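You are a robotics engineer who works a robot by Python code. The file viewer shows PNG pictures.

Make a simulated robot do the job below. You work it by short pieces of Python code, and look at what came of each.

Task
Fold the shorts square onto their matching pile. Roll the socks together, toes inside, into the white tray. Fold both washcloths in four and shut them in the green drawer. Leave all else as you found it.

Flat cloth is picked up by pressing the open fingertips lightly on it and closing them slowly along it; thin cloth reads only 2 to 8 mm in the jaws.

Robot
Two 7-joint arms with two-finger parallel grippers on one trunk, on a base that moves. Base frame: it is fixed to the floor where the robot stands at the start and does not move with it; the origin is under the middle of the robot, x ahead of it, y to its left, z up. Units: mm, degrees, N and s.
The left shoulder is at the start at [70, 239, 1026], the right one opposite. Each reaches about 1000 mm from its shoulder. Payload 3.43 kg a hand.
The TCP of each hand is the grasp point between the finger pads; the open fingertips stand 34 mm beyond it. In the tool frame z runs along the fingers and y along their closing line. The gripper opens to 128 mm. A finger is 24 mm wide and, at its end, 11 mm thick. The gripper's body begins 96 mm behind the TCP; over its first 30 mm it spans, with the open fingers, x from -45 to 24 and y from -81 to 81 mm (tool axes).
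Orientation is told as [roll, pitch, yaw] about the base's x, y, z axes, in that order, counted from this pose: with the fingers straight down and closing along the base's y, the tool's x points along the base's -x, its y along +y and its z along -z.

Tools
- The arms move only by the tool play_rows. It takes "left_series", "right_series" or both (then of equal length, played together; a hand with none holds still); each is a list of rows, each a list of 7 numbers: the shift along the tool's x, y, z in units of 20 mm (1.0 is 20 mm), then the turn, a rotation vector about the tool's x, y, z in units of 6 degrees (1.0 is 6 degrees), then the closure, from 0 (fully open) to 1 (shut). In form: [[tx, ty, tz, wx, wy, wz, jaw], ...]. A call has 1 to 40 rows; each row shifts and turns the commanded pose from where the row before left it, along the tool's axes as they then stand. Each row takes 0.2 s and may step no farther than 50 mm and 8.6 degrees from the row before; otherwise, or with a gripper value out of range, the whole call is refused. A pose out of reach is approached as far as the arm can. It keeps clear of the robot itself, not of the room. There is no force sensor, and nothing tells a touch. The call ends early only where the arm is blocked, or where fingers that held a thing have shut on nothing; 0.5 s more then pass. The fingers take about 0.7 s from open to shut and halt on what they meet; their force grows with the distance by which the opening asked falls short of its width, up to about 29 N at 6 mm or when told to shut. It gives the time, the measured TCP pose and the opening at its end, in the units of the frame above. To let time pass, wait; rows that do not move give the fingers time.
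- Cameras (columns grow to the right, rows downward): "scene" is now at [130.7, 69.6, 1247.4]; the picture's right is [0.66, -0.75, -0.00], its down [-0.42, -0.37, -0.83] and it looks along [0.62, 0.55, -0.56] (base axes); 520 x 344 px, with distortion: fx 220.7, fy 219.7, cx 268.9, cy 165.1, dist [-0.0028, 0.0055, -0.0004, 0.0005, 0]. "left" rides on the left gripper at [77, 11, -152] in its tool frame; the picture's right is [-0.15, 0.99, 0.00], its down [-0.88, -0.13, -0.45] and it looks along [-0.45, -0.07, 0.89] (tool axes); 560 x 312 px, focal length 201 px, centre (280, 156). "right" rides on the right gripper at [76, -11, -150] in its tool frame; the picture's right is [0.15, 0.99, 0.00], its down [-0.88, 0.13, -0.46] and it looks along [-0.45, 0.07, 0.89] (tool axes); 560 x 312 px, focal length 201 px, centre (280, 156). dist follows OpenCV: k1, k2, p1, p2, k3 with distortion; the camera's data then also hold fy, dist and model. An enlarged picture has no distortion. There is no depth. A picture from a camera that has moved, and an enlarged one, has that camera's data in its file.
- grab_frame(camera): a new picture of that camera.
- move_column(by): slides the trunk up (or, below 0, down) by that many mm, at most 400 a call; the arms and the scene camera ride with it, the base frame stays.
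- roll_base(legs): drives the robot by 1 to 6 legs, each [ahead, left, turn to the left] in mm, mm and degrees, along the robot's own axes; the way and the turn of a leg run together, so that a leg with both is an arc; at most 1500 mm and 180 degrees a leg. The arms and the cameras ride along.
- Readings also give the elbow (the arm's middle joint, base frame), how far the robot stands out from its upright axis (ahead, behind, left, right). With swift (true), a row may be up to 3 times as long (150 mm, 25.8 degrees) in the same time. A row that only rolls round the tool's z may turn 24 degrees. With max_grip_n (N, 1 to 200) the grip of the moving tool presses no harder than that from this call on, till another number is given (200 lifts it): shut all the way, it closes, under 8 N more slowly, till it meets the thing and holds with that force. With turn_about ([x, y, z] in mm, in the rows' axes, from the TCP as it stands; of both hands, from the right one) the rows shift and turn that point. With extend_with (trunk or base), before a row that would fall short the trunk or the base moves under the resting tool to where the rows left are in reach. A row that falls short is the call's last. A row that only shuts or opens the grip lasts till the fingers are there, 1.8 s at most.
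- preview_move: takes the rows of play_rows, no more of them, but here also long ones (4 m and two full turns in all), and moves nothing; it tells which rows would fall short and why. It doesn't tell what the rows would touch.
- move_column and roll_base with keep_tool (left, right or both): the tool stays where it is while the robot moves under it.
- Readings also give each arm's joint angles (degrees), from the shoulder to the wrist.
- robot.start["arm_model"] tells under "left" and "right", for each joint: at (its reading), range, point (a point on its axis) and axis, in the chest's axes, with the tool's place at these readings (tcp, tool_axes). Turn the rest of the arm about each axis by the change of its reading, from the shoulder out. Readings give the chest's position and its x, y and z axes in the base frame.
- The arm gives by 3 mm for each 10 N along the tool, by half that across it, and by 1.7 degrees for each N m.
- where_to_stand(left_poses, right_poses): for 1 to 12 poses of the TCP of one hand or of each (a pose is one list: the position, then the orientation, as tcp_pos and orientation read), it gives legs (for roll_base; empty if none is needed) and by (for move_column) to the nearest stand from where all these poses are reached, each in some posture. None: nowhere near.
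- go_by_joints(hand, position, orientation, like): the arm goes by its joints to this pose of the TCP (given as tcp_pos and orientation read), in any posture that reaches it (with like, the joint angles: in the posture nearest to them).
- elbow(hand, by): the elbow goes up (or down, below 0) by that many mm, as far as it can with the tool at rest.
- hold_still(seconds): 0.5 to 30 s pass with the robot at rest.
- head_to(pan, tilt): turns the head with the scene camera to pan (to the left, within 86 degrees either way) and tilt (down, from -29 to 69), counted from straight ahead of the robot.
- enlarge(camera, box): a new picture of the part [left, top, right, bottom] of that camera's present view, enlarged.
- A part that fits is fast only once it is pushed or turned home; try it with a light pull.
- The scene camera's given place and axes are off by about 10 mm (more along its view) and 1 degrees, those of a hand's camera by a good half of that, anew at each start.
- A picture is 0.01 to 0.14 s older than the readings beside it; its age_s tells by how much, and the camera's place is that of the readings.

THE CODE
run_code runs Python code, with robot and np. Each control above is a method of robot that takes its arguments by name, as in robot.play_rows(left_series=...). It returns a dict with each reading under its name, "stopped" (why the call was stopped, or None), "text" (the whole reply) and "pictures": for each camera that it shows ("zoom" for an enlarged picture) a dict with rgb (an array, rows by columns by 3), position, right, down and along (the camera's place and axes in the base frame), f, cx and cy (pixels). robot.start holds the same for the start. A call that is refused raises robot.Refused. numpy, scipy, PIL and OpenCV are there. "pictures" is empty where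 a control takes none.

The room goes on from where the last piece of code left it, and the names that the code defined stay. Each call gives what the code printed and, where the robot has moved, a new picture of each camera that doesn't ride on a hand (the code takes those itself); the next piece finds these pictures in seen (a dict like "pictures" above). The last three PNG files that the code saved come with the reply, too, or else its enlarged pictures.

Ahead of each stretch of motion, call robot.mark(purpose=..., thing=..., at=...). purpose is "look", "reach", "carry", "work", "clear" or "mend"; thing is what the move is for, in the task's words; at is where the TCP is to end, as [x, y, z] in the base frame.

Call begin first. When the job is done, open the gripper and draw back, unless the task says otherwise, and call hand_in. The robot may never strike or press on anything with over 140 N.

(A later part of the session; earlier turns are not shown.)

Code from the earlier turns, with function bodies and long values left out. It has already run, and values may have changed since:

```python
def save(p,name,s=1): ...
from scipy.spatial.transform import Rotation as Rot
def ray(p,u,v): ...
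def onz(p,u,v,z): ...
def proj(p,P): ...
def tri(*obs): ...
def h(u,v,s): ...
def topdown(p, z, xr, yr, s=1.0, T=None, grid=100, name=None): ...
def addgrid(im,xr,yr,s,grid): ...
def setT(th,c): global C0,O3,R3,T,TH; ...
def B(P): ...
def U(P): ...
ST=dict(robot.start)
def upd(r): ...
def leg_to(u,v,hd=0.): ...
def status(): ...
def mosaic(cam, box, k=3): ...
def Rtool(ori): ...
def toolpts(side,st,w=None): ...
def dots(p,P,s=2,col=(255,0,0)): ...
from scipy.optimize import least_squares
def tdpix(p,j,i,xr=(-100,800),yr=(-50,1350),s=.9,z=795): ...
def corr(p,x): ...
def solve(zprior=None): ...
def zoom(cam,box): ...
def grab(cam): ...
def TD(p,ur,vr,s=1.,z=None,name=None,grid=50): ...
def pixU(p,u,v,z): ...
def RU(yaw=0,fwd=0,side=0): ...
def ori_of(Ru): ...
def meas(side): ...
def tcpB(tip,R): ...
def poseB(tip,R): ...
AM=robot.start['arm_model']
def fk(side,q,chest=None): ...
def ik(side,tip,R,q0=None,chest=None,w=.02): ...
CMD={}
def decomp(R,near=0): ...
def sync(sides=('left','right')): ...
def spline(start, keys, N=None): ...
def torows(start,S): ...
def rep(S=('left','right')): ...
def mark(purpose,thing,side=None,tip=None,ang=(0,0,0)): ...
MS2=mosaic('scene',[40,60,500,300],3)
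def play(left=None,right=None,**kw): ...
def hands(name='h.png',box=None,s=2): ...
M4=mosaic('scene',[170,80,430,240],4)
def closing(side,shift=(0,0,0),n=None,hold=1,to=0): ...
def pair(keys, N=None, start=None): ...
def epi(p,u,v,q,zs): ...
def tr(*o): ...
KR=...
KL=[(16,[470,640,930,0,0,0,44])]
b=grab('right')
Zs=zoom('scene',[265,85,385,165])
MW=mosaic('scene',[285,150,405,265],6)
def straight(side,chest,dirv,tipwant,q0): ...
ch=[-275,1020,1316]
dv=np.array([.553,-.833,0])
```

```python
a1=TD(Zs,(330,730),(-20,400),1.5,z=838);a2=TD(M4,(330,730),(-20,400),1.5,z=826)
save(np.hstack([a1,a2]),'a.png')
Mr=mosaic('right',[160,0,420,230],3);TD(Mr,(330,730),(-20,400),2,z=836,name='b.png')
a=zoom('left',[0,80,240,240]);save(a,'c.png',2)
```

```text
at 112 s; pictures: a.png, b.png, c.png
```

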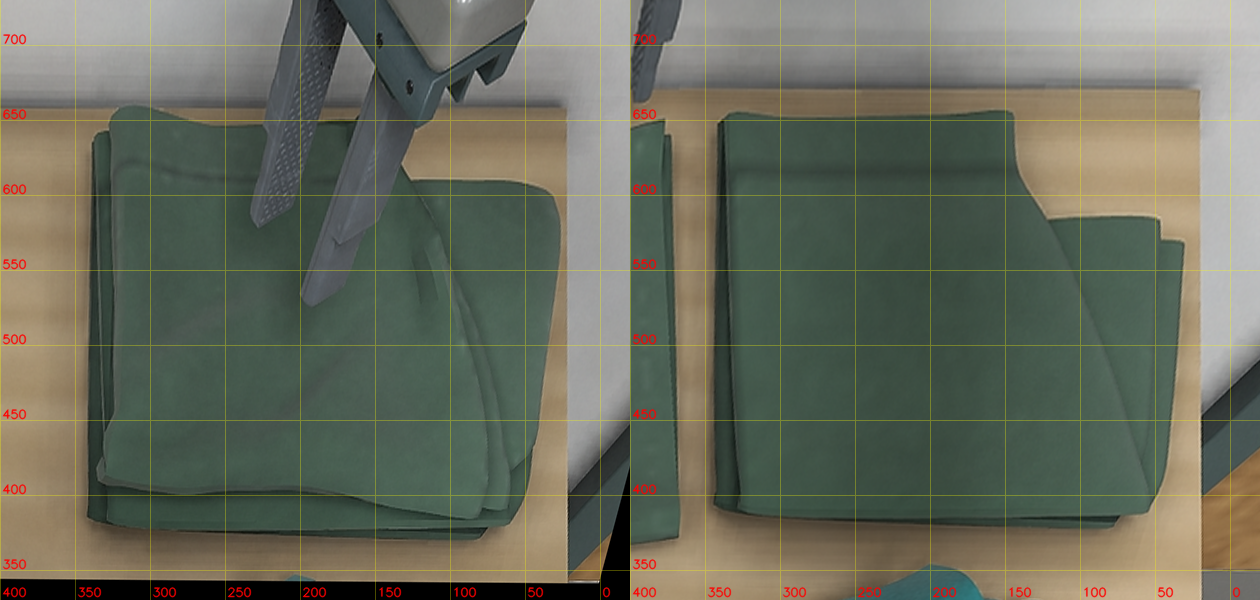

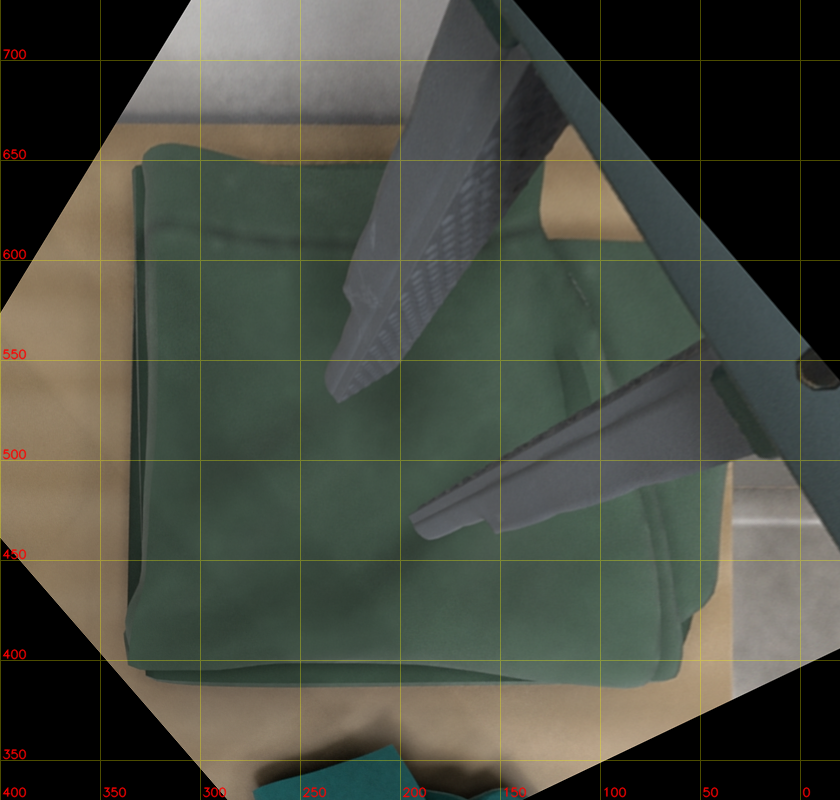

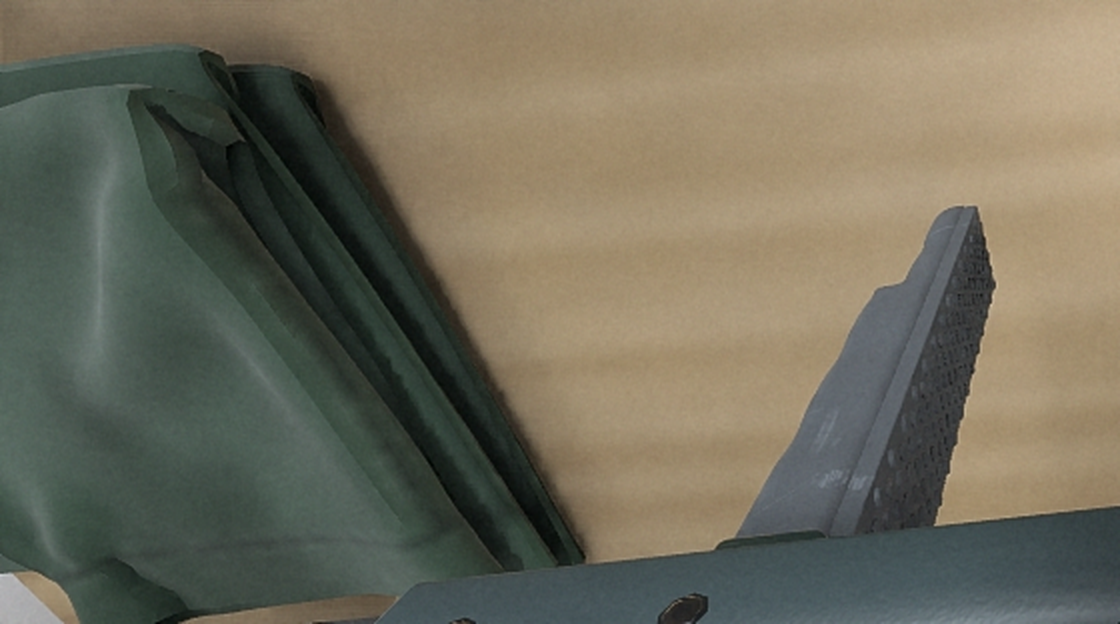

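```python
mark('reach','socks',tip=[420,1190,804])
upd(robot.roll_base(legs=[leg_to(-275,920)]));sync();status()
M=mosaic('scene',[120,70,360,270],4);save(M,'a.png')
TD(M,(-50,750),(780,1330),1.5,name='b.png')
a,b=hands('c.png')
```

```text
t 114.8 base uv [-274.6  922.3] hd -0.4 chest z 1315.8 head [0.1, 59.9] out [700.0, 300.0, 570.0, 510.0]
left [ 347.1 1152.9  963.9] ori [-0.3  0.1 -0.6] w 41.8 q [ 64.1  39.8 -68.4  97.8  71.1 -96.2  53. ] elbow [ 117.3 1407.2 1175. ]
right [356.1 741.7 963.2] ori [ -0.1  -0.1 -58.7] w 43.2 q [  60.7   29.8  -62.1   94.2   64.9 -103.   113.5] elbow [ 136.7  489.9 1141. ]
at 115 s; pictures: scene, a.png, b.png, c.png
```

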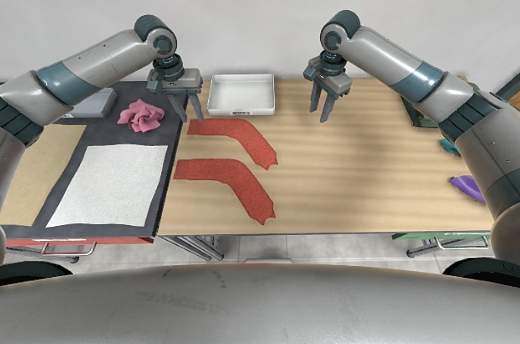

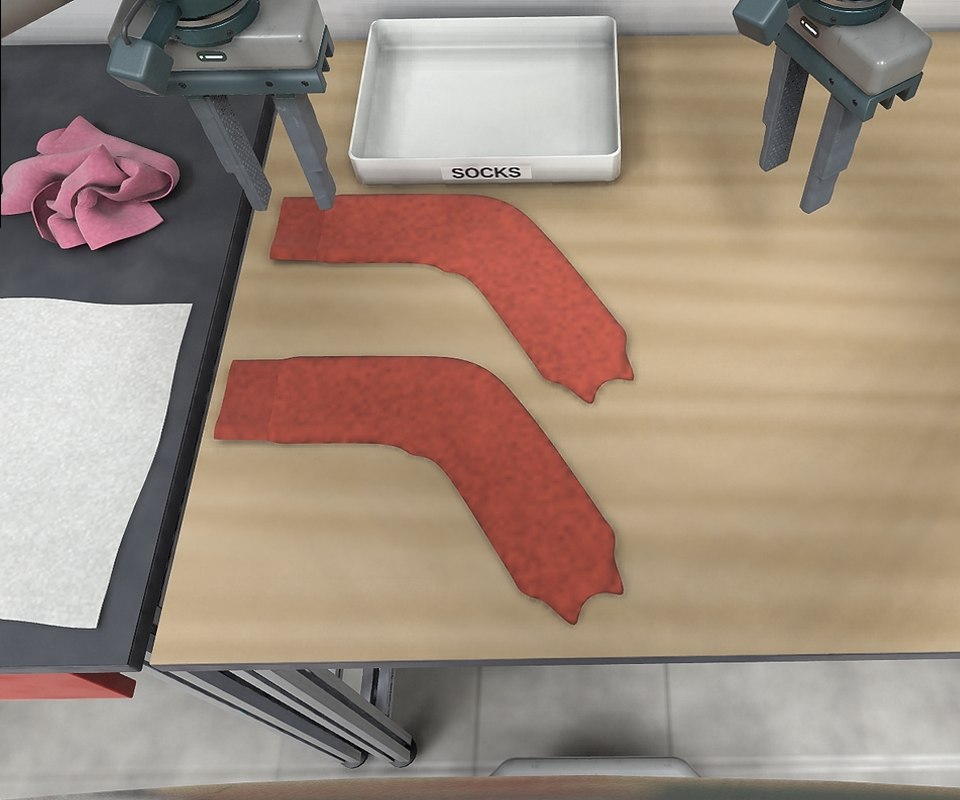

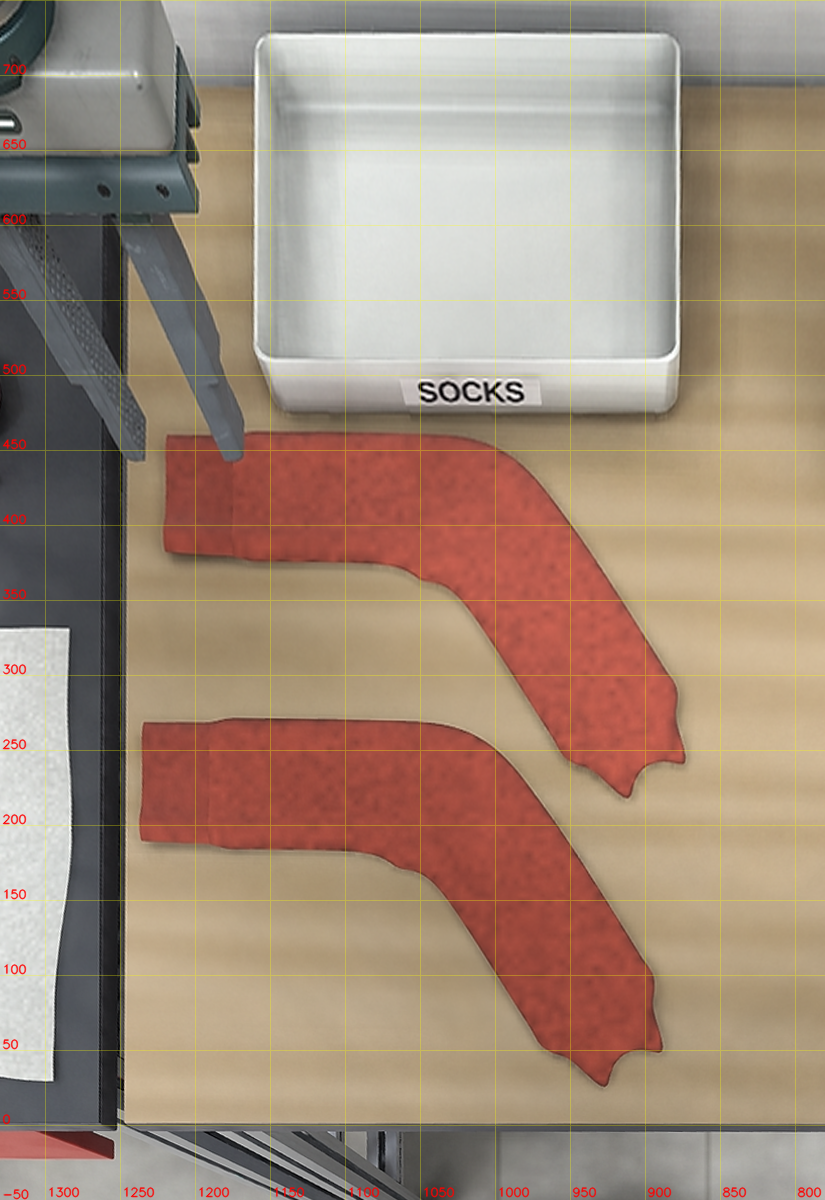

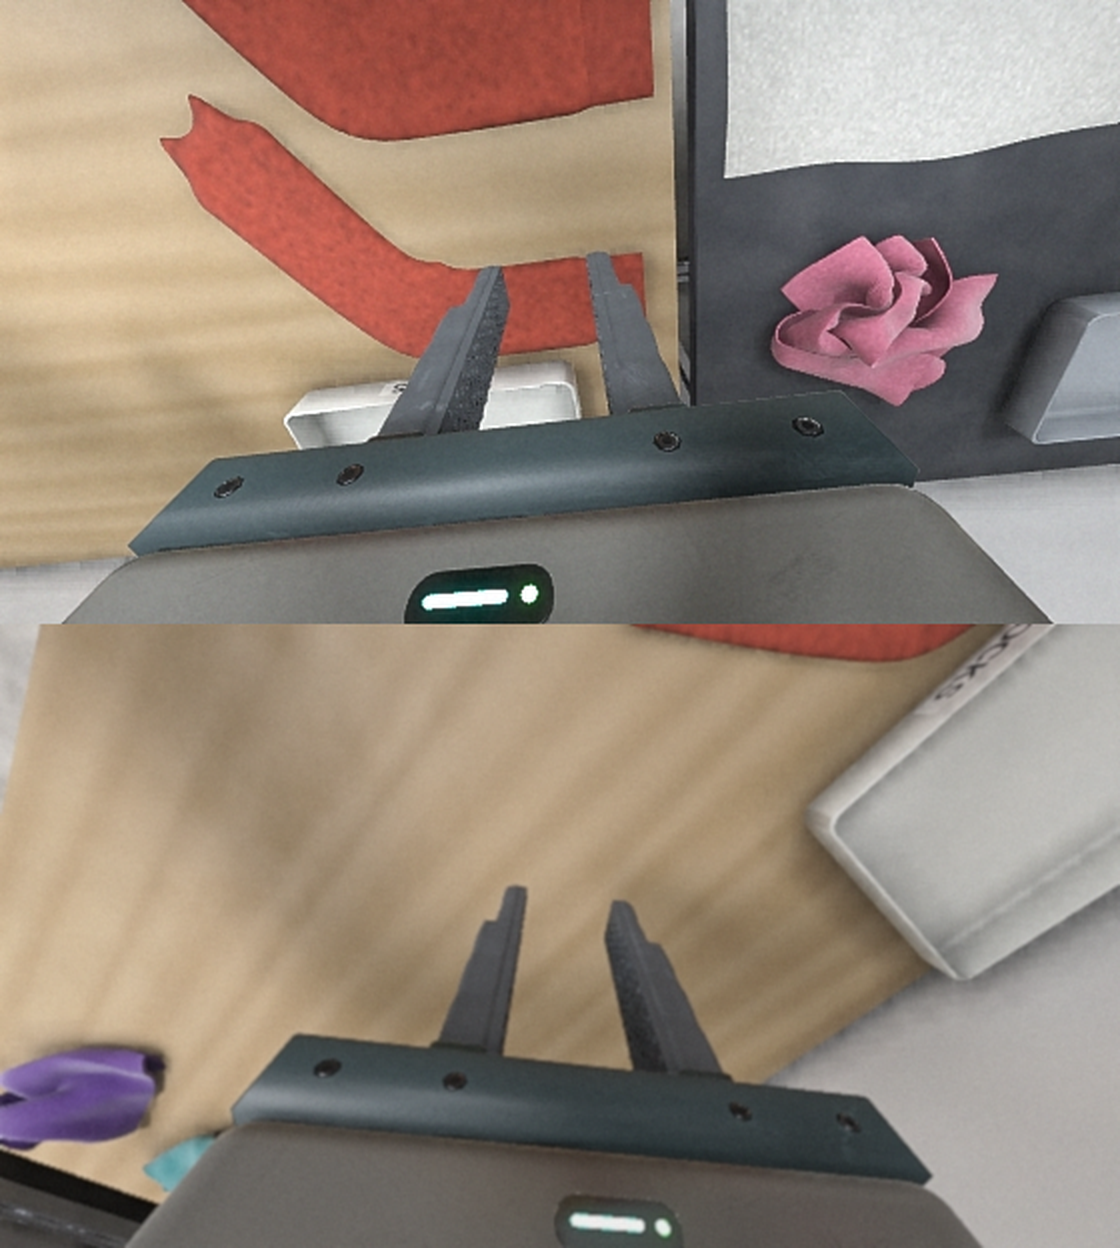

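```python
mark('reach','socks',tip=[265,915,804],ang=(-56.4,0,0))
KL=[(8,[420,1188,825,0,0,0,40]),(11,[421,1188,801.5])]
KR=[(8,[266,912,825,-56.4,0,0,40]),(11,[265,915,801.5])]
play(left=KL,right=KR)
a1,b1=zoom('left',[160,60,400,194]),zoom('right',[160,60,400,194])
save(np.vstack([a1['rgb'],b1['rgb']]),'a.png',2)
```

```text
left t 117.6 tip [ 420.9 1190.   803.1] err [-0.1  2.   1.6] ang [-0.2  0.2 -0. ] w 38.9 q [ 59.  32. -70.  70.  65. -83.  35.]
right t 117.6 tip [264.1 916.6 802.7] err [-0.9  1.6  1.2] ang [-56.3   0.1   0.1] w 40.1 q [ 50.  14. -72.  94.  51. -97. 127.]
at 118 s; pictures: scene, a.png
```

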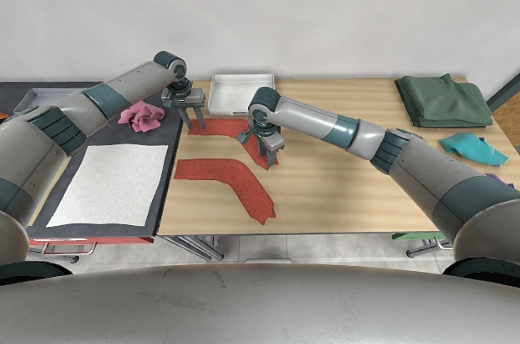

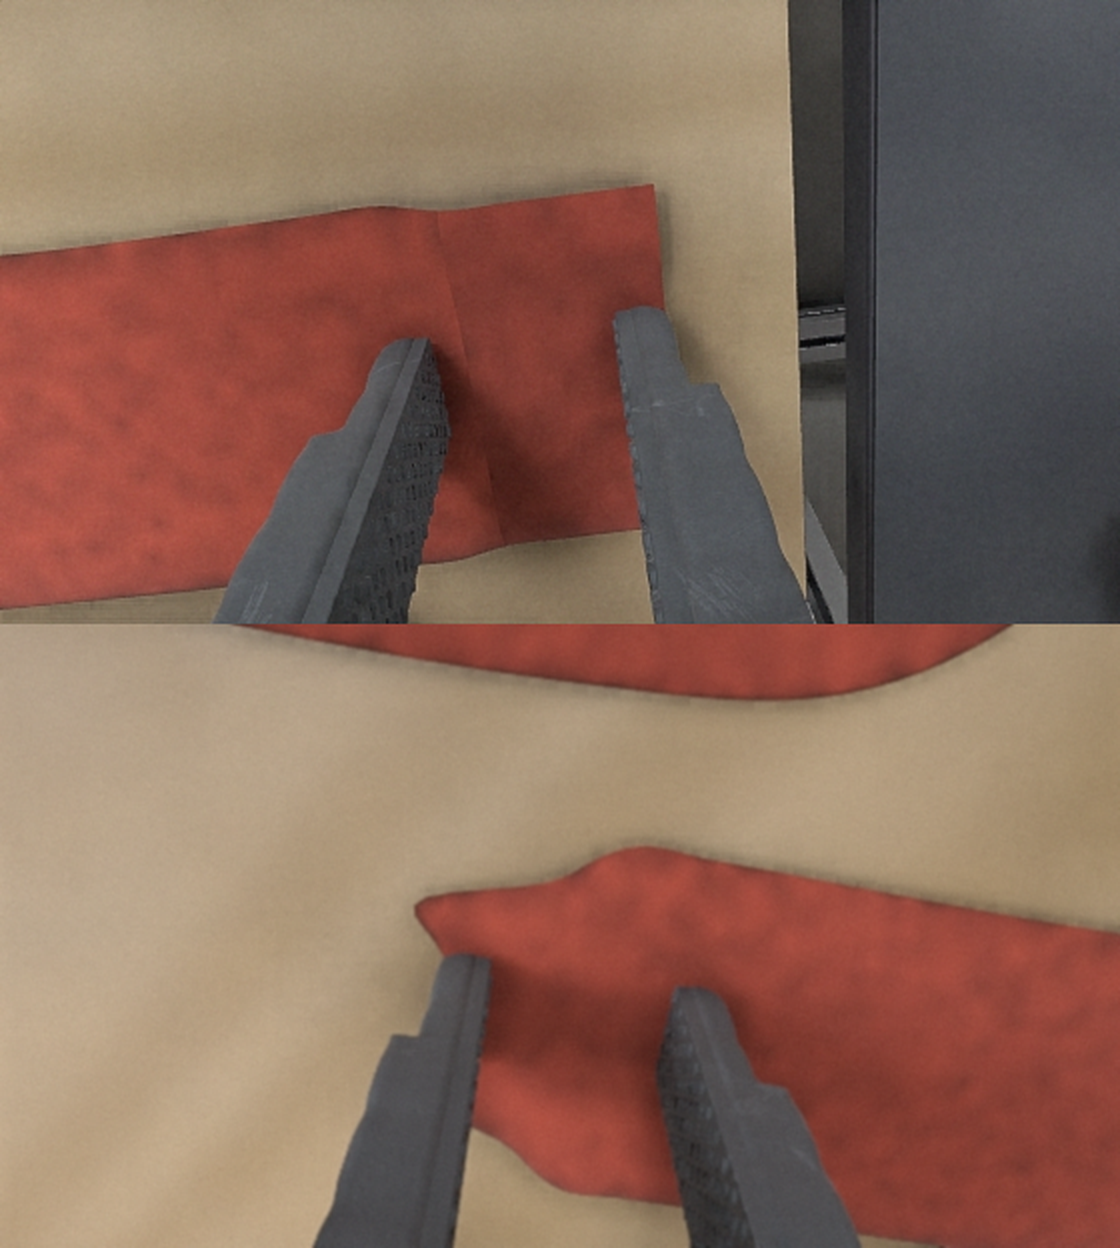

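```python
dF=np.array([.833,.553,0])
play(left=closing('left',(0,-17,0)),right=closing('right',17*dF))
a1,b1=zoom('left',[160,60,400,194]),zoom('right',[160,60,400,194])
save(np.vstack([a1['rgb'],b1['rgb']]),'a.png',2)
print(ST['left_gripper_width'],ST['right_gripper_width'])
if min(ST['left_gripper_width'],ST['right_gripper_width'])>1.5:
    l=CMD['left'][:3].copy();r_=CMD['right'][:3].copy();d=np.array([-192,15.5,0])
    mark('carry','socks',tip=r_+d+[0,0,8],ang=(-56.4,0,0))
    def K(p): return [(4,p+.15*d+[0,0,35]),(8,p+.55*d+[0,0,48]),(14,p+d+[0,0,10])]
    play(left=K(l),right=K(r_))
    M=mosaic('scene',[150,120,310,250],5);save(M,'b.png')
    a,b=hands('c.png')
```

```text
left t 119.6 tip [ 421.  1173.8  803.1] err [0.  2.8 1.6] ang [-0.2  0.2  0.2] w 4.6 q [ 59.  31. -70.  70.  64. -83.  37.]
right t 119.6 tip [278.2 925.9 802.7] err [-0.9  1.5  1.2] ang [-56.2  -0.   -0. ] w 3.9 q [ 51.  12. -72.  90.  51. -97. 125.]
4.6 3.9
left t 122.9 tip [ 229.  1188.2  811.4] err [-0.   1.7 -0.1] ang [-0.2  0.1 -0. ] w 4.4 q [ 48.  49. -72. 112.  60. -86.  60.]
right t 122.9 tip [ 86.3 940.9 811.8] err [-0.9  1.   0.3] ang [-56.2   0.1  -0. ] w 3.9 q [  44.   14.  -82.  119.   47. -106.  151.]
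at 123 s; pictures: scene, a.png, b.png, c.png
```

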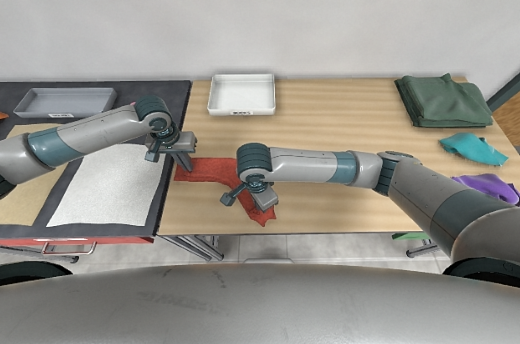

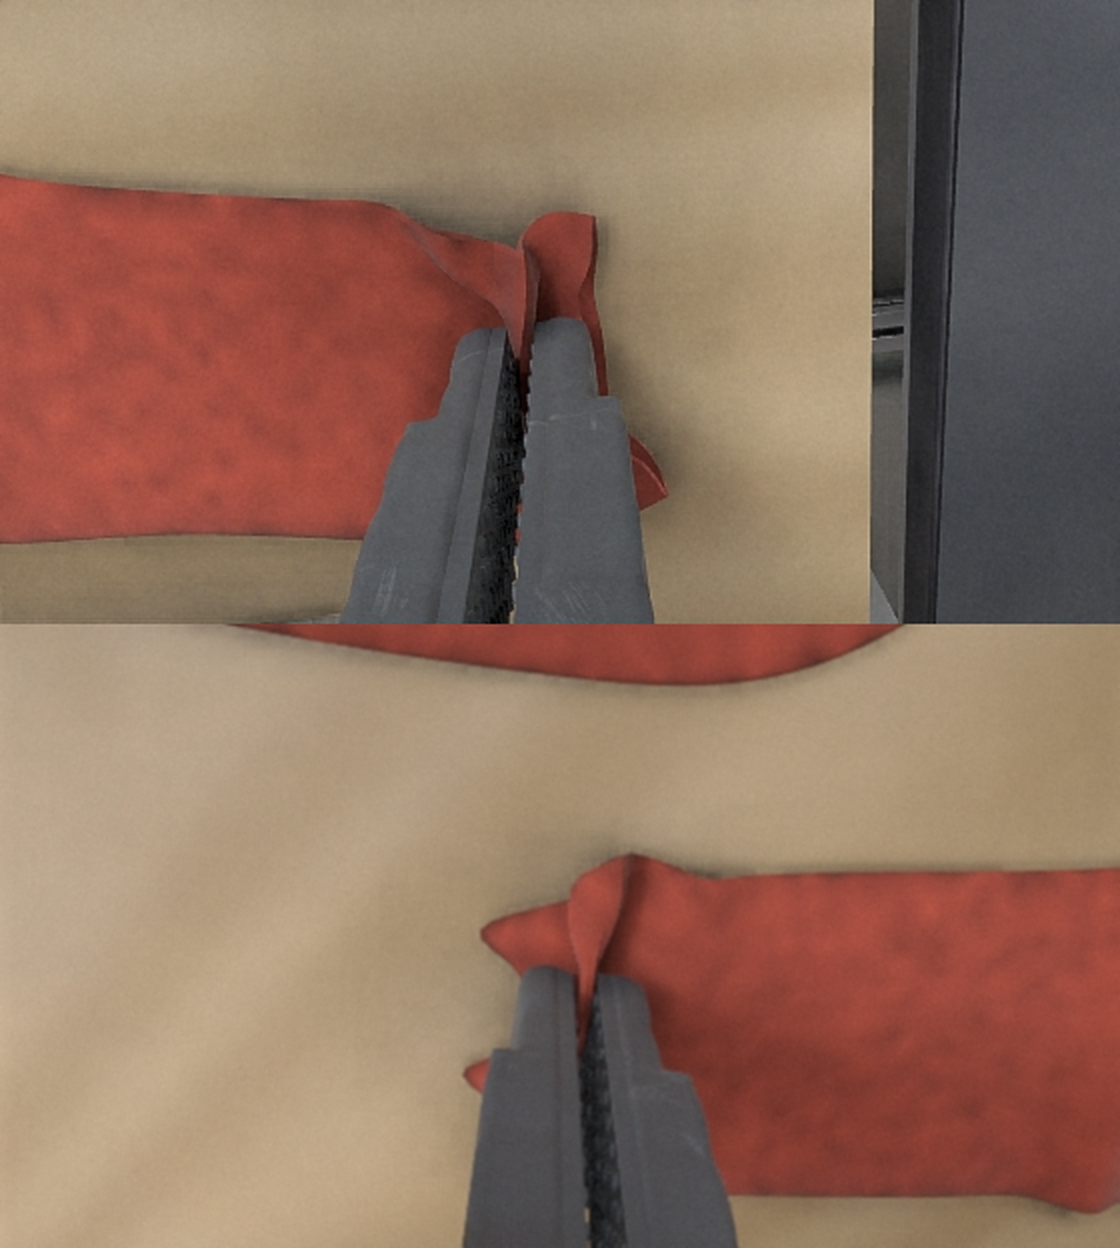

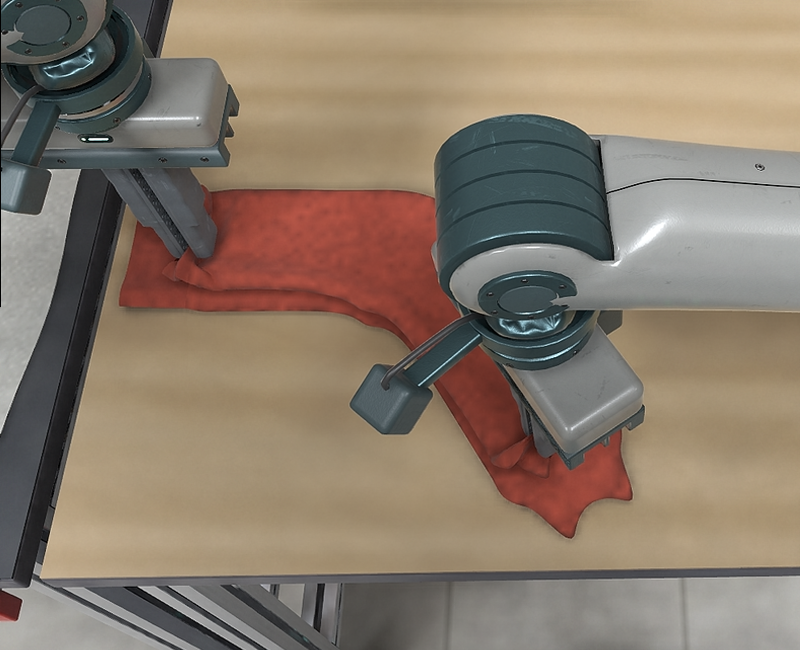

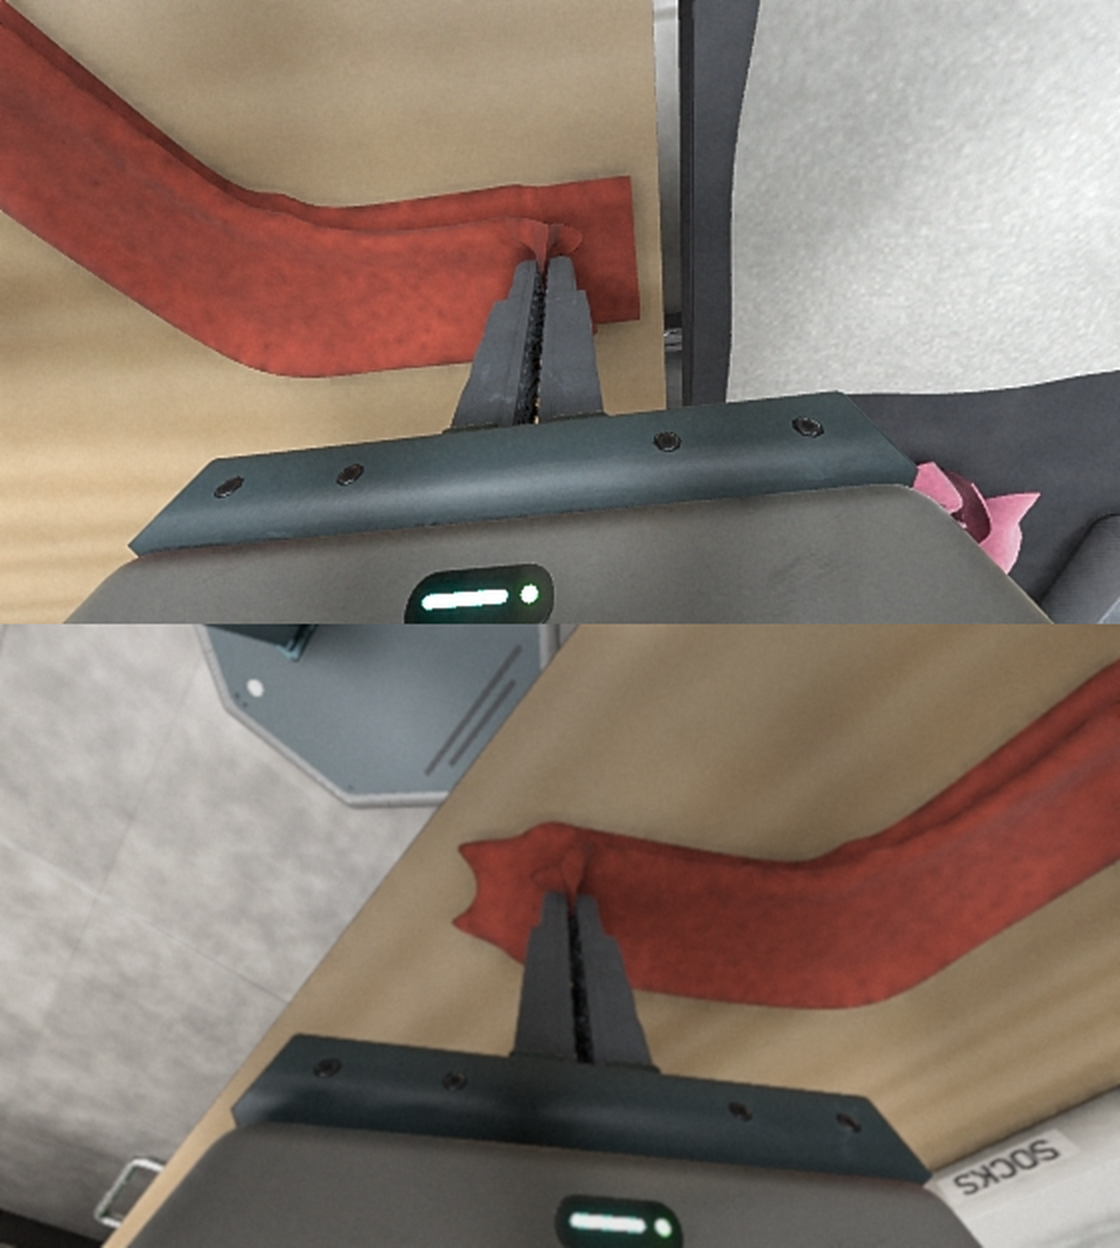

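```python
l=CMD['left'][:3].copy();r_=CMD['right'][:3].copy()
l2=np.array([l[0]-7,l[1],805.]);r2=np.array([r_[0]-5,r_[1]+1,805.])
play(left=[(2,l+[-9,0,0]),(4,l2)],right=[(2,r_+[-7,1,0]),(4,r2)],quiet=True)
def opening(side,to,shift,n):
    c=CMD[side].copy();w=ST[side+'_gripper_width'];S=[]
    for i in range(1,n+1):
        s=c.copy();s[:3]+=np.array(shift)*i/n;s[6]=w+(to-w)*i/n;S.append(s)
    return np.array(S)
play(left=opening('left',40,(0,18,0),6),right=opening('right',40,-18*dF,6))
mark('clear','socks',tip=[220,1205,850])
play(left=[(5,CMD['left'][:3]+[0,0,50])],right=[(5,np.r_[CMD['right'][:3]+[0,0,22]-14*dF])])
M=mosaic('scene',[150,120,310,250],5);save(M,'b.png')
a1,b1=zoom('left',[160,60,400,194]),zoom('right',[160,60,400,194])
save(np.vstack([a1['rgb'],b1['rgb']]),'a.png',2)
TD(b1,(-10,160),(850,1020),4,z=805,name='c.png',grid=20);
```

```text
left t 126.3 tip [ 221.3 1205.8  805.2] err [-0.7  1.3  0.2] ang [-0.2 -0.2 -0.3] w 40.0 q [ 47.  52. -72. 112.  60. -84.  58.]
right t 126.3 tip [ 67.3 931.3 805.5] err [0.2 0.4 0.5] ang [-56.2   0.1   0.1] w 39.8 q [  42.   15.  -84.  121.   46. -106.  153.]
left t 127.9 tip [ 221.6 1206.3  855. ] err [-0.4  1.8  0. ] ang [-0.2 -0.1 -0.2] w 40.0 q [ 51.  53. -70. 116.  65. -89.  60.]
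right t 127.9 tip [ 55.3 924.1 827. ] err [-0.2  0.9  0. ] ang [-56.2  -0.   -0. ] w 39.8 q [  42.   15.  -82.  126.   47. -109.  155.]
at 128 s; pictures: scene, b.png, a.png, c.png
```

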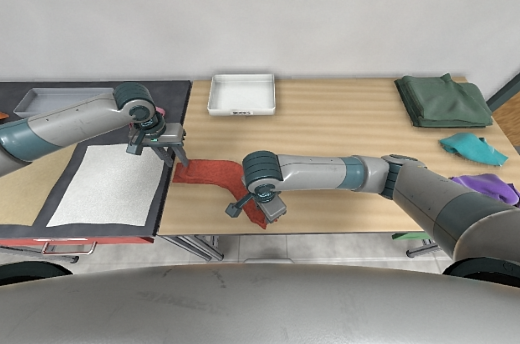

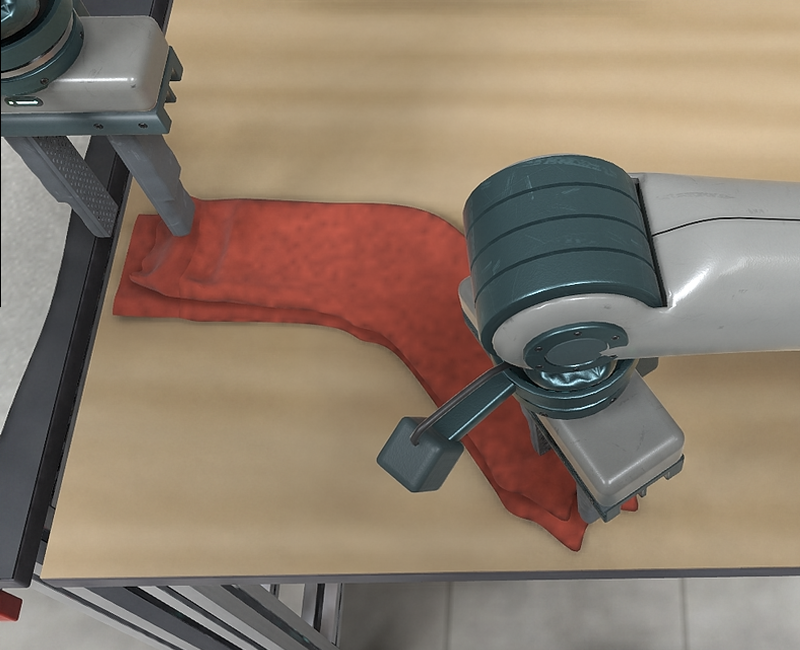

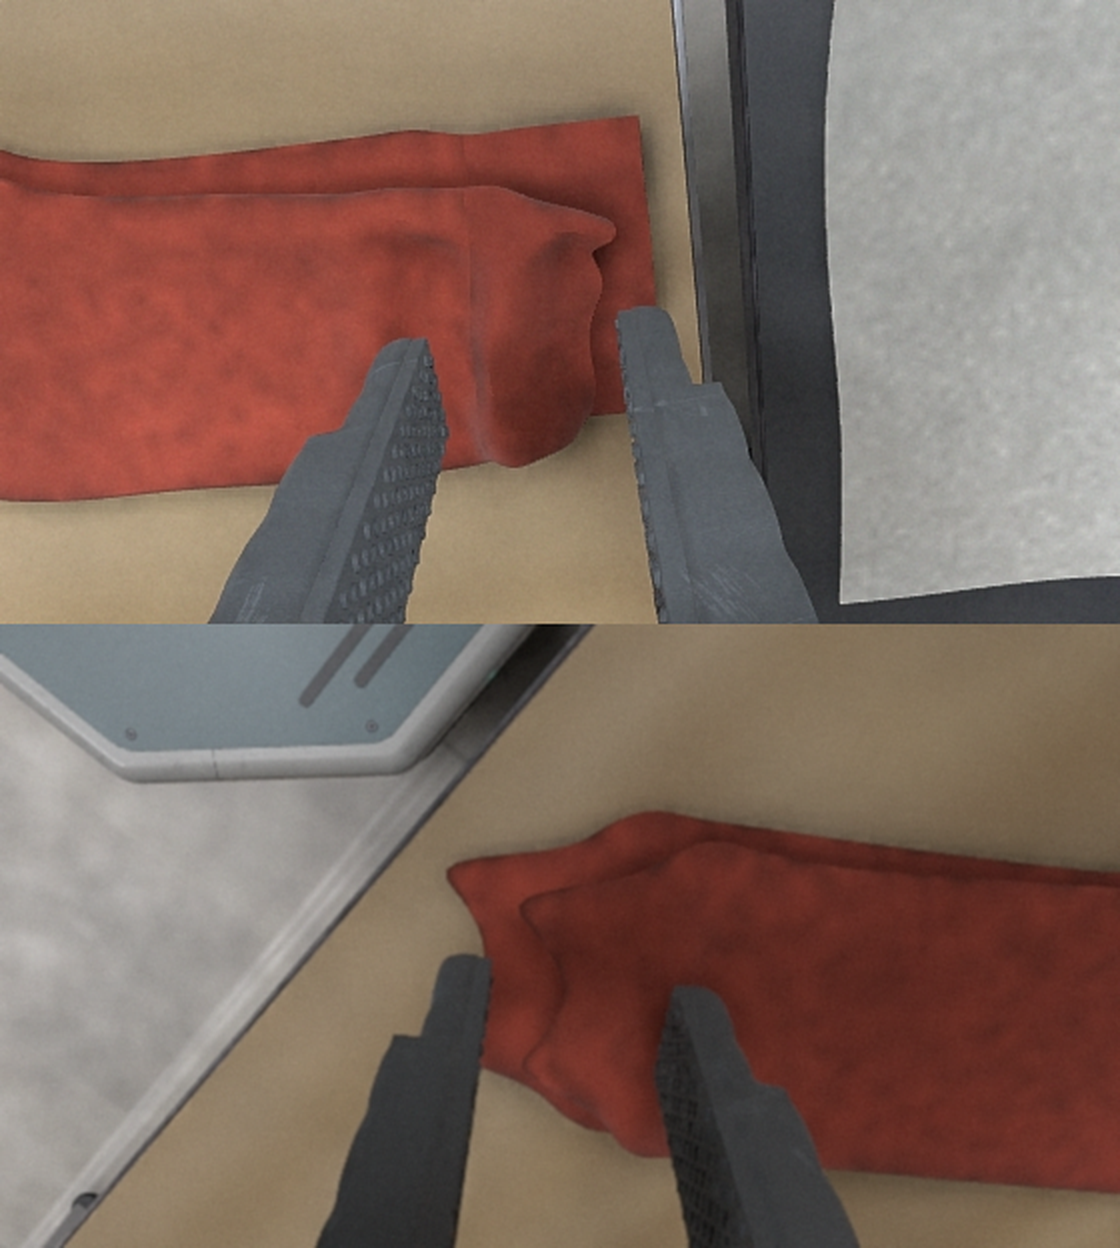

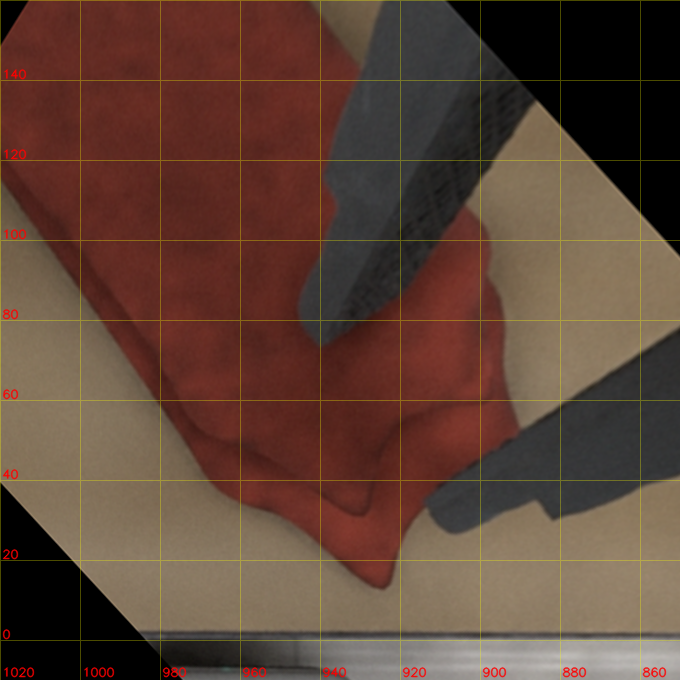

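```python
def straight2(side,tipwant,q0,chest=None):
    rg=np.array(AM[side]['range'])
    def f(x):
        p,R,_=fk(side,np.r_[x,0,0,0],chest)
        return np.r_[1000*R[2,2],p-tipwant]
    s=least_squares(f,q0,bounds=(rg[:4,0]+3,rg[:4,1]-3));return s.x,s.cost
def elev(R):
    z=R[:,2];hv=np.cross([0,0,1],z);hv/=np.linalg.norm(hv)
    return np.degrees(np.arctan2(R[:,0]@hv,R[2,0]))
for tw in([173,983,950],[173,983,975],[200,990,975],[220,980,975],[220,980,1000],[230,1000,1000]):
    x,c=straight2('left',np.array(tw,float),[10,45,-50,115])
    p,R,P=fk('left',np.r_[x,-162,0,-170]);print(tw,x,round(c,1),'dir',np.degrees(np.arctan2(R[1,2],R[0,2])).round(),'elev',elev(R).round(),'elbow',P[3])
def jpath(side,q0,q1,n=10):
    for t in np.linspace(0,1,n+1):
        p,R,P=fk(side,np.array(q0)*(1-t)+np.array(q1)*t);print(round(t,1),'tip',p,'cam',p+R@[85,0,-186],'wrist',P[5],'elbow',P[3])
x,c=straight2('left',np.array([220,980,975.]),[10,45,-50,115])
q1,_=ik('left',np.array([230,1170,930.]),RU(0,0,-25));print(q1)
jpath('left',q1,np.r_[x,-162,0,-170])
```

```text
[173, 983, 950] [-12.2  40.3 -35.  125.7] 0.0 dir -48.0 elev -175.0 elbow [-245.9 1422.   980. ]
[173, 983, 975] [ -6.7  46.  -38.8 128. ] 0.0 dir -52.0 elev 179.0 elbow [-211.3 1452.7 1003.6]
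[200, 990, 975] [ -3.4  45.9 -39.  125.6] 0.0 dir -51.0 elev 177.0 elbow [-193.6 1452.  1002.9]
[220, 980, 975] [  2.   45.6 -42.5 123.2] 0.0 dir -52.0 elev 175.0 elbow [-165.2 1449.  1002.2]
[220, 980, 1000] [  7.3  49.5 -46.  125.2] 0.0 dir -56.0 elev 170.0 elbow [-140.3 1468.5 1025.7]
[230, 1000, 1000] [  4.5  49.7 -42.  125. ] 0.0 dir -53.0 elev 170.0 elbow [-153.1 1470.8 1025.7]
[ 48.2  60.8 -58.8 115.   86.9 -73.4  46.7]
0.0 tip [ 230. 1170.  930.] cam [ 145.  1248.6 1098.6] wrist [ 230.  1284.  1174.7] elbow [ -14.7 1517.5 1173.9]
0.1 tip [ 308.8 1196.4  906. ] cam [ 177.  1280.8 1037.7] wrist [ 219.4 1272.6 1149.1] elbow [ -20.  1511.5 1153.4]
0.2 tip [ 375.7 1213.   919.5] cam [ 225.8 1311.6 1017.6] wrist [ 206.8 1261.6 1124.5] elbow [ -27.6 1505.2 1133.1]
0.3 tip [ 419.5 1212.5  959.8] cam [ 267.7 1322.6 1041.6] wrist [ 192.5 1251.2 1100.9] elbow [ -37.5 1498.8 1113. ]
0.4 tip [ 433.6 1192.7 1011.5] cam [ 279.4 1301.  1090.8] wrist [ 176.7 1241.3 1078.6] elbow [ -49.6 1492.3 1093.5]
0.5 tip [ 418.4 1155.9 1058.2] cam [ 251.3 1247.8 1132.2] wrist [ 159.3 1231.9 1057.6] elbow [ -63.9 1485.5 1074.9]
0.6 tip [ 380.2 1108.6 1086.5] cam [ 194.4 1178.8 1135. ] wrist [ 140.5 1223.1 1038. ] elbow [ -80.3 1478.5 1057.3]
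0.7 tip [ 330.2 1059.3 1088.9] cam [ 134.4 1118.3 1088.9] wrist [ 120.6 1214.9 1019.9] elbow [ -98.8 1471.4 1041.1]
0.8 tip [ 280.7 1016.9 1065.6] cam [  97.2 1088.  1009.9] wrist [  99.6 1207.2 1003.4] elbow [-119.2 1464.1 1026.3]
0.9 tip [ 242.1  988.9 1023.5] cam [  93.4 1095.8  932.5] wrist [  77.6 1200.1  988.4] elbow [-141.4 1456.6 1013.3]
1.0 tip [220.  980.  975.1] cam [ 112.6 1132.1  890.5] wrist [  54.8 1193.6  975.1] elbow [-165.2 1449.  1002.2]
at 128 s; pictures: none, as the robot has not moved
```

```python
mark('reach','socks',tip=[61,928,804],ang=(-56.4,2.5,1.7))
play(left=[(7,[230,1175,935,0,0,-20,60])],right=[(4,[60.5,927.5,812,-56.4,2.5,1.7,47]),(7,[60.5,927.5,801.8])])
b1=zoom('right',[160,60,400,194])
play(right=closing('right',20*dF))
b2=zoom('right',[160,60,400,194])
save(np.vstack([b1['rgb'],b2['rgb']]),'a.png',2)
```

```text
left t 129.8 tip [ 229.8 1177.4  935. ] err [-0.2  2.4 -0. ] ang [ -0.1  -0.2 -20. ] w 58.8 q [ 51.  60. -60. 117.  84. -78.  51.]
right t 129.8 tip [ 60.1 927.6 803.2] err [-0.4  0.1  1.4] ang [-56.1   2.6   1.5] w 45.6 q [  41.   16.  -85.  124.   42. -105.  154.]
right t 132.2 tip [ 76.  938.7 803.9] err [-1.1  0.1  2.1] ang [-56.1   2.5   1.6] w 4.6 q [  42.   15.  -84.  122.   43. -104.  153.]
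at 132 s; pictures: scene, a.png
```

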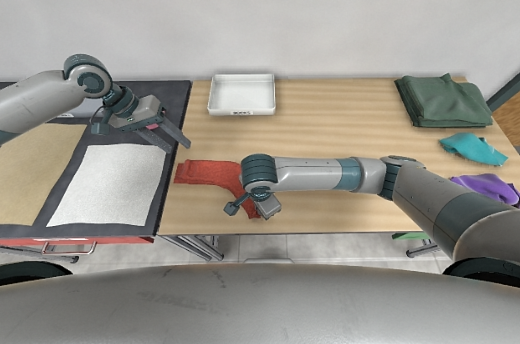

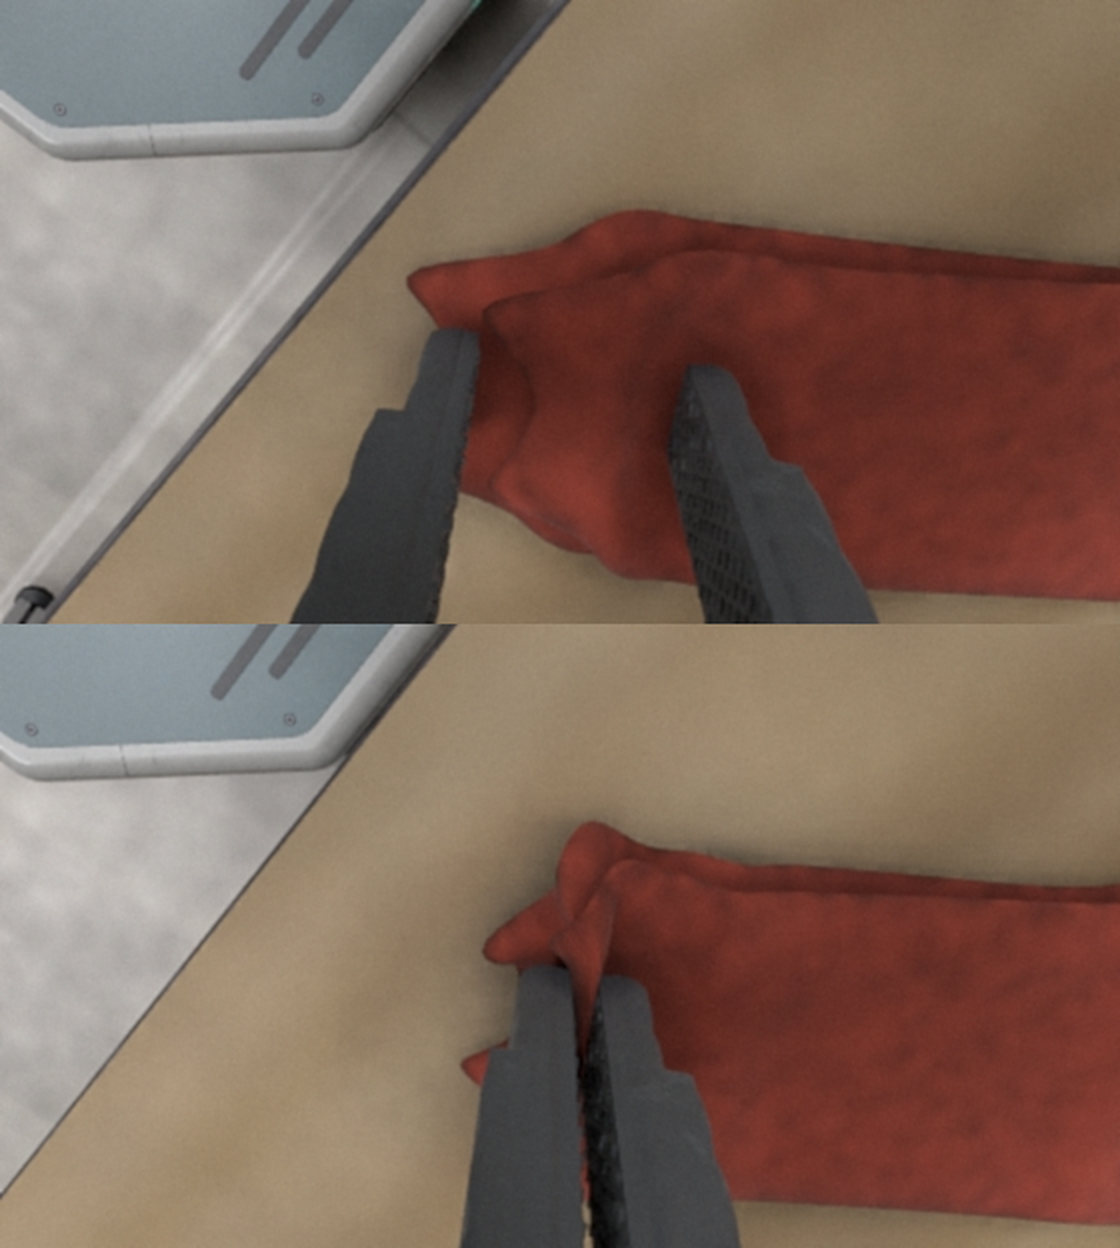

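```python
xw,c=straight2('left',np.array([195,985,970.]),[10,45,-50,115])
def gojoints(side,q,off=None):
    p,R,_=fk(side,q)
    if off is None: off=meas(side)[0]-fk(side,ST[side+'_joint angles'])[0]
    P=poseB(p+off,R)
    r=upd(robot.go_by_joints(hand=side,position=P[:3],orientation=P[3:],like=[float(a) for a in q]))
    p2,R2=meas(side);print('t',ST['clock'],'q',np.array(ST[side+'_joint angles']),'tip',p2,'z',R2[:,2].round(2),'elev',elev(R2).round(),'w',ST[side+'_gripper_width'])
    return r
q0w=np.r_[xw,-160,0,-168];print(q0w,meas('left')[0]-fk('left',ST['left_joint angles'])[0])
mark('reach','socks',tip=[195,985,970],ang=(0,0,0))
robot.mark(purpose='reach',thing='socks',at=tcpB(*fk('left',q0w)[:2]).tolist())
r=gojoints('left',q0w);print(r['text'])
```

```text
[  -4.    45.1  -39.3  125.4 -160.     0.  -168. ] [ 2.2  1.4 -2.5]
t 140.0 q [  -3.7   45.5  -39.5  125.4 -154.1   -0.1 -173.6] tip [196.9 987.  967.6] z [ 0.6 -0.8 -0. ] elev -178.0 w 58.8
clock: 140.0
left_tcp_pos: [456.4, 1153.4, 967.7]
left_orientation: [-83.3, -88.1, 54.9]
left_gripper_width: 58.8
left_joint angles: [-3.7, 45.5, -39.5, 125.4, -154.1, -0.1, -173.6]
left_elbow: [-56.0, 1409.0, 1000.0]
right_tcp_pos: [393.0, 1044.4, 837.9]
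right_orientation: [3.1, -0.2, -33.2]
right_gripper_width: 4.6
right_joint angles: [42.3, 14.8, -84.1, 121.2, 42.7, -104.4, 152.5]
right_elbow: [529.0, 735.0, 1006.0]
trunk travel left (down, up): [-796.0, 144.0]
robot x, y, heading: [77.4, 893.7, 22.6]
stands out: [500.0, 300.0, 620.0, 390.0]
chest position: [79.9, 893.4, 1315.6]
chest axes: [[0.9236, 0.3834, -0.002], [-0.3834, 0.9236, -0.001], [0.0015, 0.0017, 1.0]]
head pan, tilt: [0.1, 59.9]
at 140 s; pictures: scene
```

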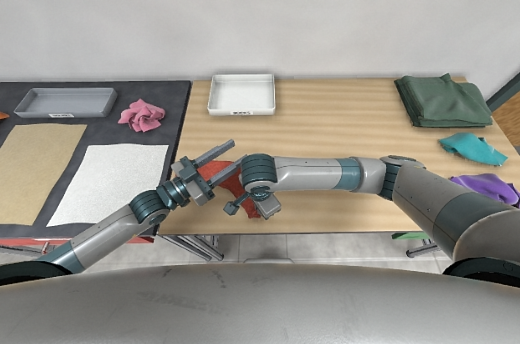

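```python
jw=1-60/128
print(robot.preview_move(left_series=[[0,0,0,0,0,4,jw]]*27)['text'])
pW,RW=meas('left');ax=RW[:,2].copy();ax[2]=0;ax/=np.linalg.norm(ax);yawW=np.degrees(np.arctan2(ax[1],ax[0]));print(pW,ax.round(3),yawW)
sync(['right'])
zt=pW[2]+19
p1=pW+ax*55;p2=pW-ax*18
KR=[(5,[100,938,880,-55,0,0]),(11,[p1[0]-8,p1[1]-4,zt,yawW,0,0]),(14,[p1[0]-5,p1[1]+6,zt]),(20,[p2[0],p2[1],zt])]
play(right=KR,preview=True);
```

```text
left hand would fall short: row 1, 2, 3, 4, 5, 6, 7, 8, 16, 17, 18, 19, 20, 21, 22, 23 (row 1: joint 5, 7 at its end (1 is at the shoulder); short by 1.0 mm and 15.0 degrees; another posture of the arm reaches the last pose; with extend_with the robot looks for a place from which the rows are in reach)
[196.9 987.  967.6] [ 0.6 -0.8  0. ] -51.38365009226966
{'right': (np.float64(36.5), np.float64(1.0))} every row is in reach
at 145 s; pictures: scene
```

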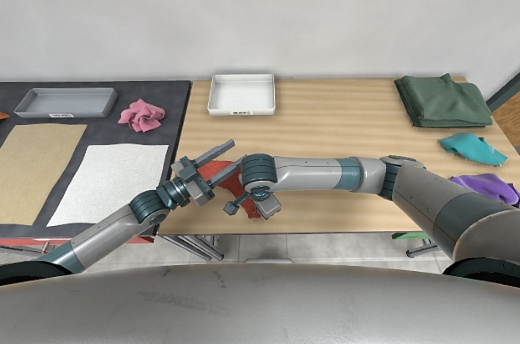

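```python
print(robot.preview_move(left_series=[[0,0,0,0,0,-4,jw]]*28)['text'])
print(robot.preview_move(left_series=[[0,0,0,0,0,-2.75,jw]]*40)['text'])
```

```text
left hand would fall short: row 28 (row 28: joint 5, 7 at its end (1 is at the shoulder); short by 1.0 mm and 7.0 degrees; another posture of the arm reaches the last pose; with extend_with the robot looks for a place from which the rows are in reach)
every row is in reach
at 149 s; pictures: scene
```

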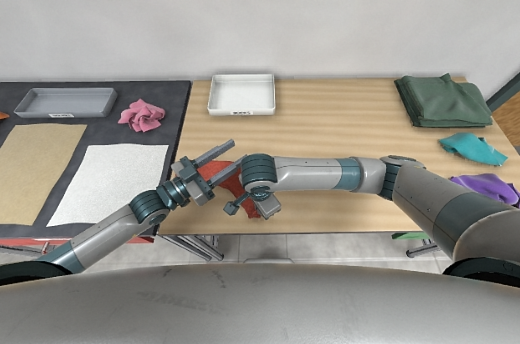

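```python
mark('carry','socks',tip=[p2[0],p2[1],zt],ang=(yawW,0,0))
play(right=KR)
a,b=hands('a.png')
Zs=zoom('scene',[160,110,300,203]);save(Zs,'b.png',2)
```

```text
right t 154.6 tip [ 187.3 1000.3  983.8] err [ 1.6 -0.8 -2.8] ang [-51.8  -0.2  -0. ] w 4.6 q [ 75.   6. -83. 108.  77. -99. 151.]
at 158 s; pictures: scene, a.png, b.png
```

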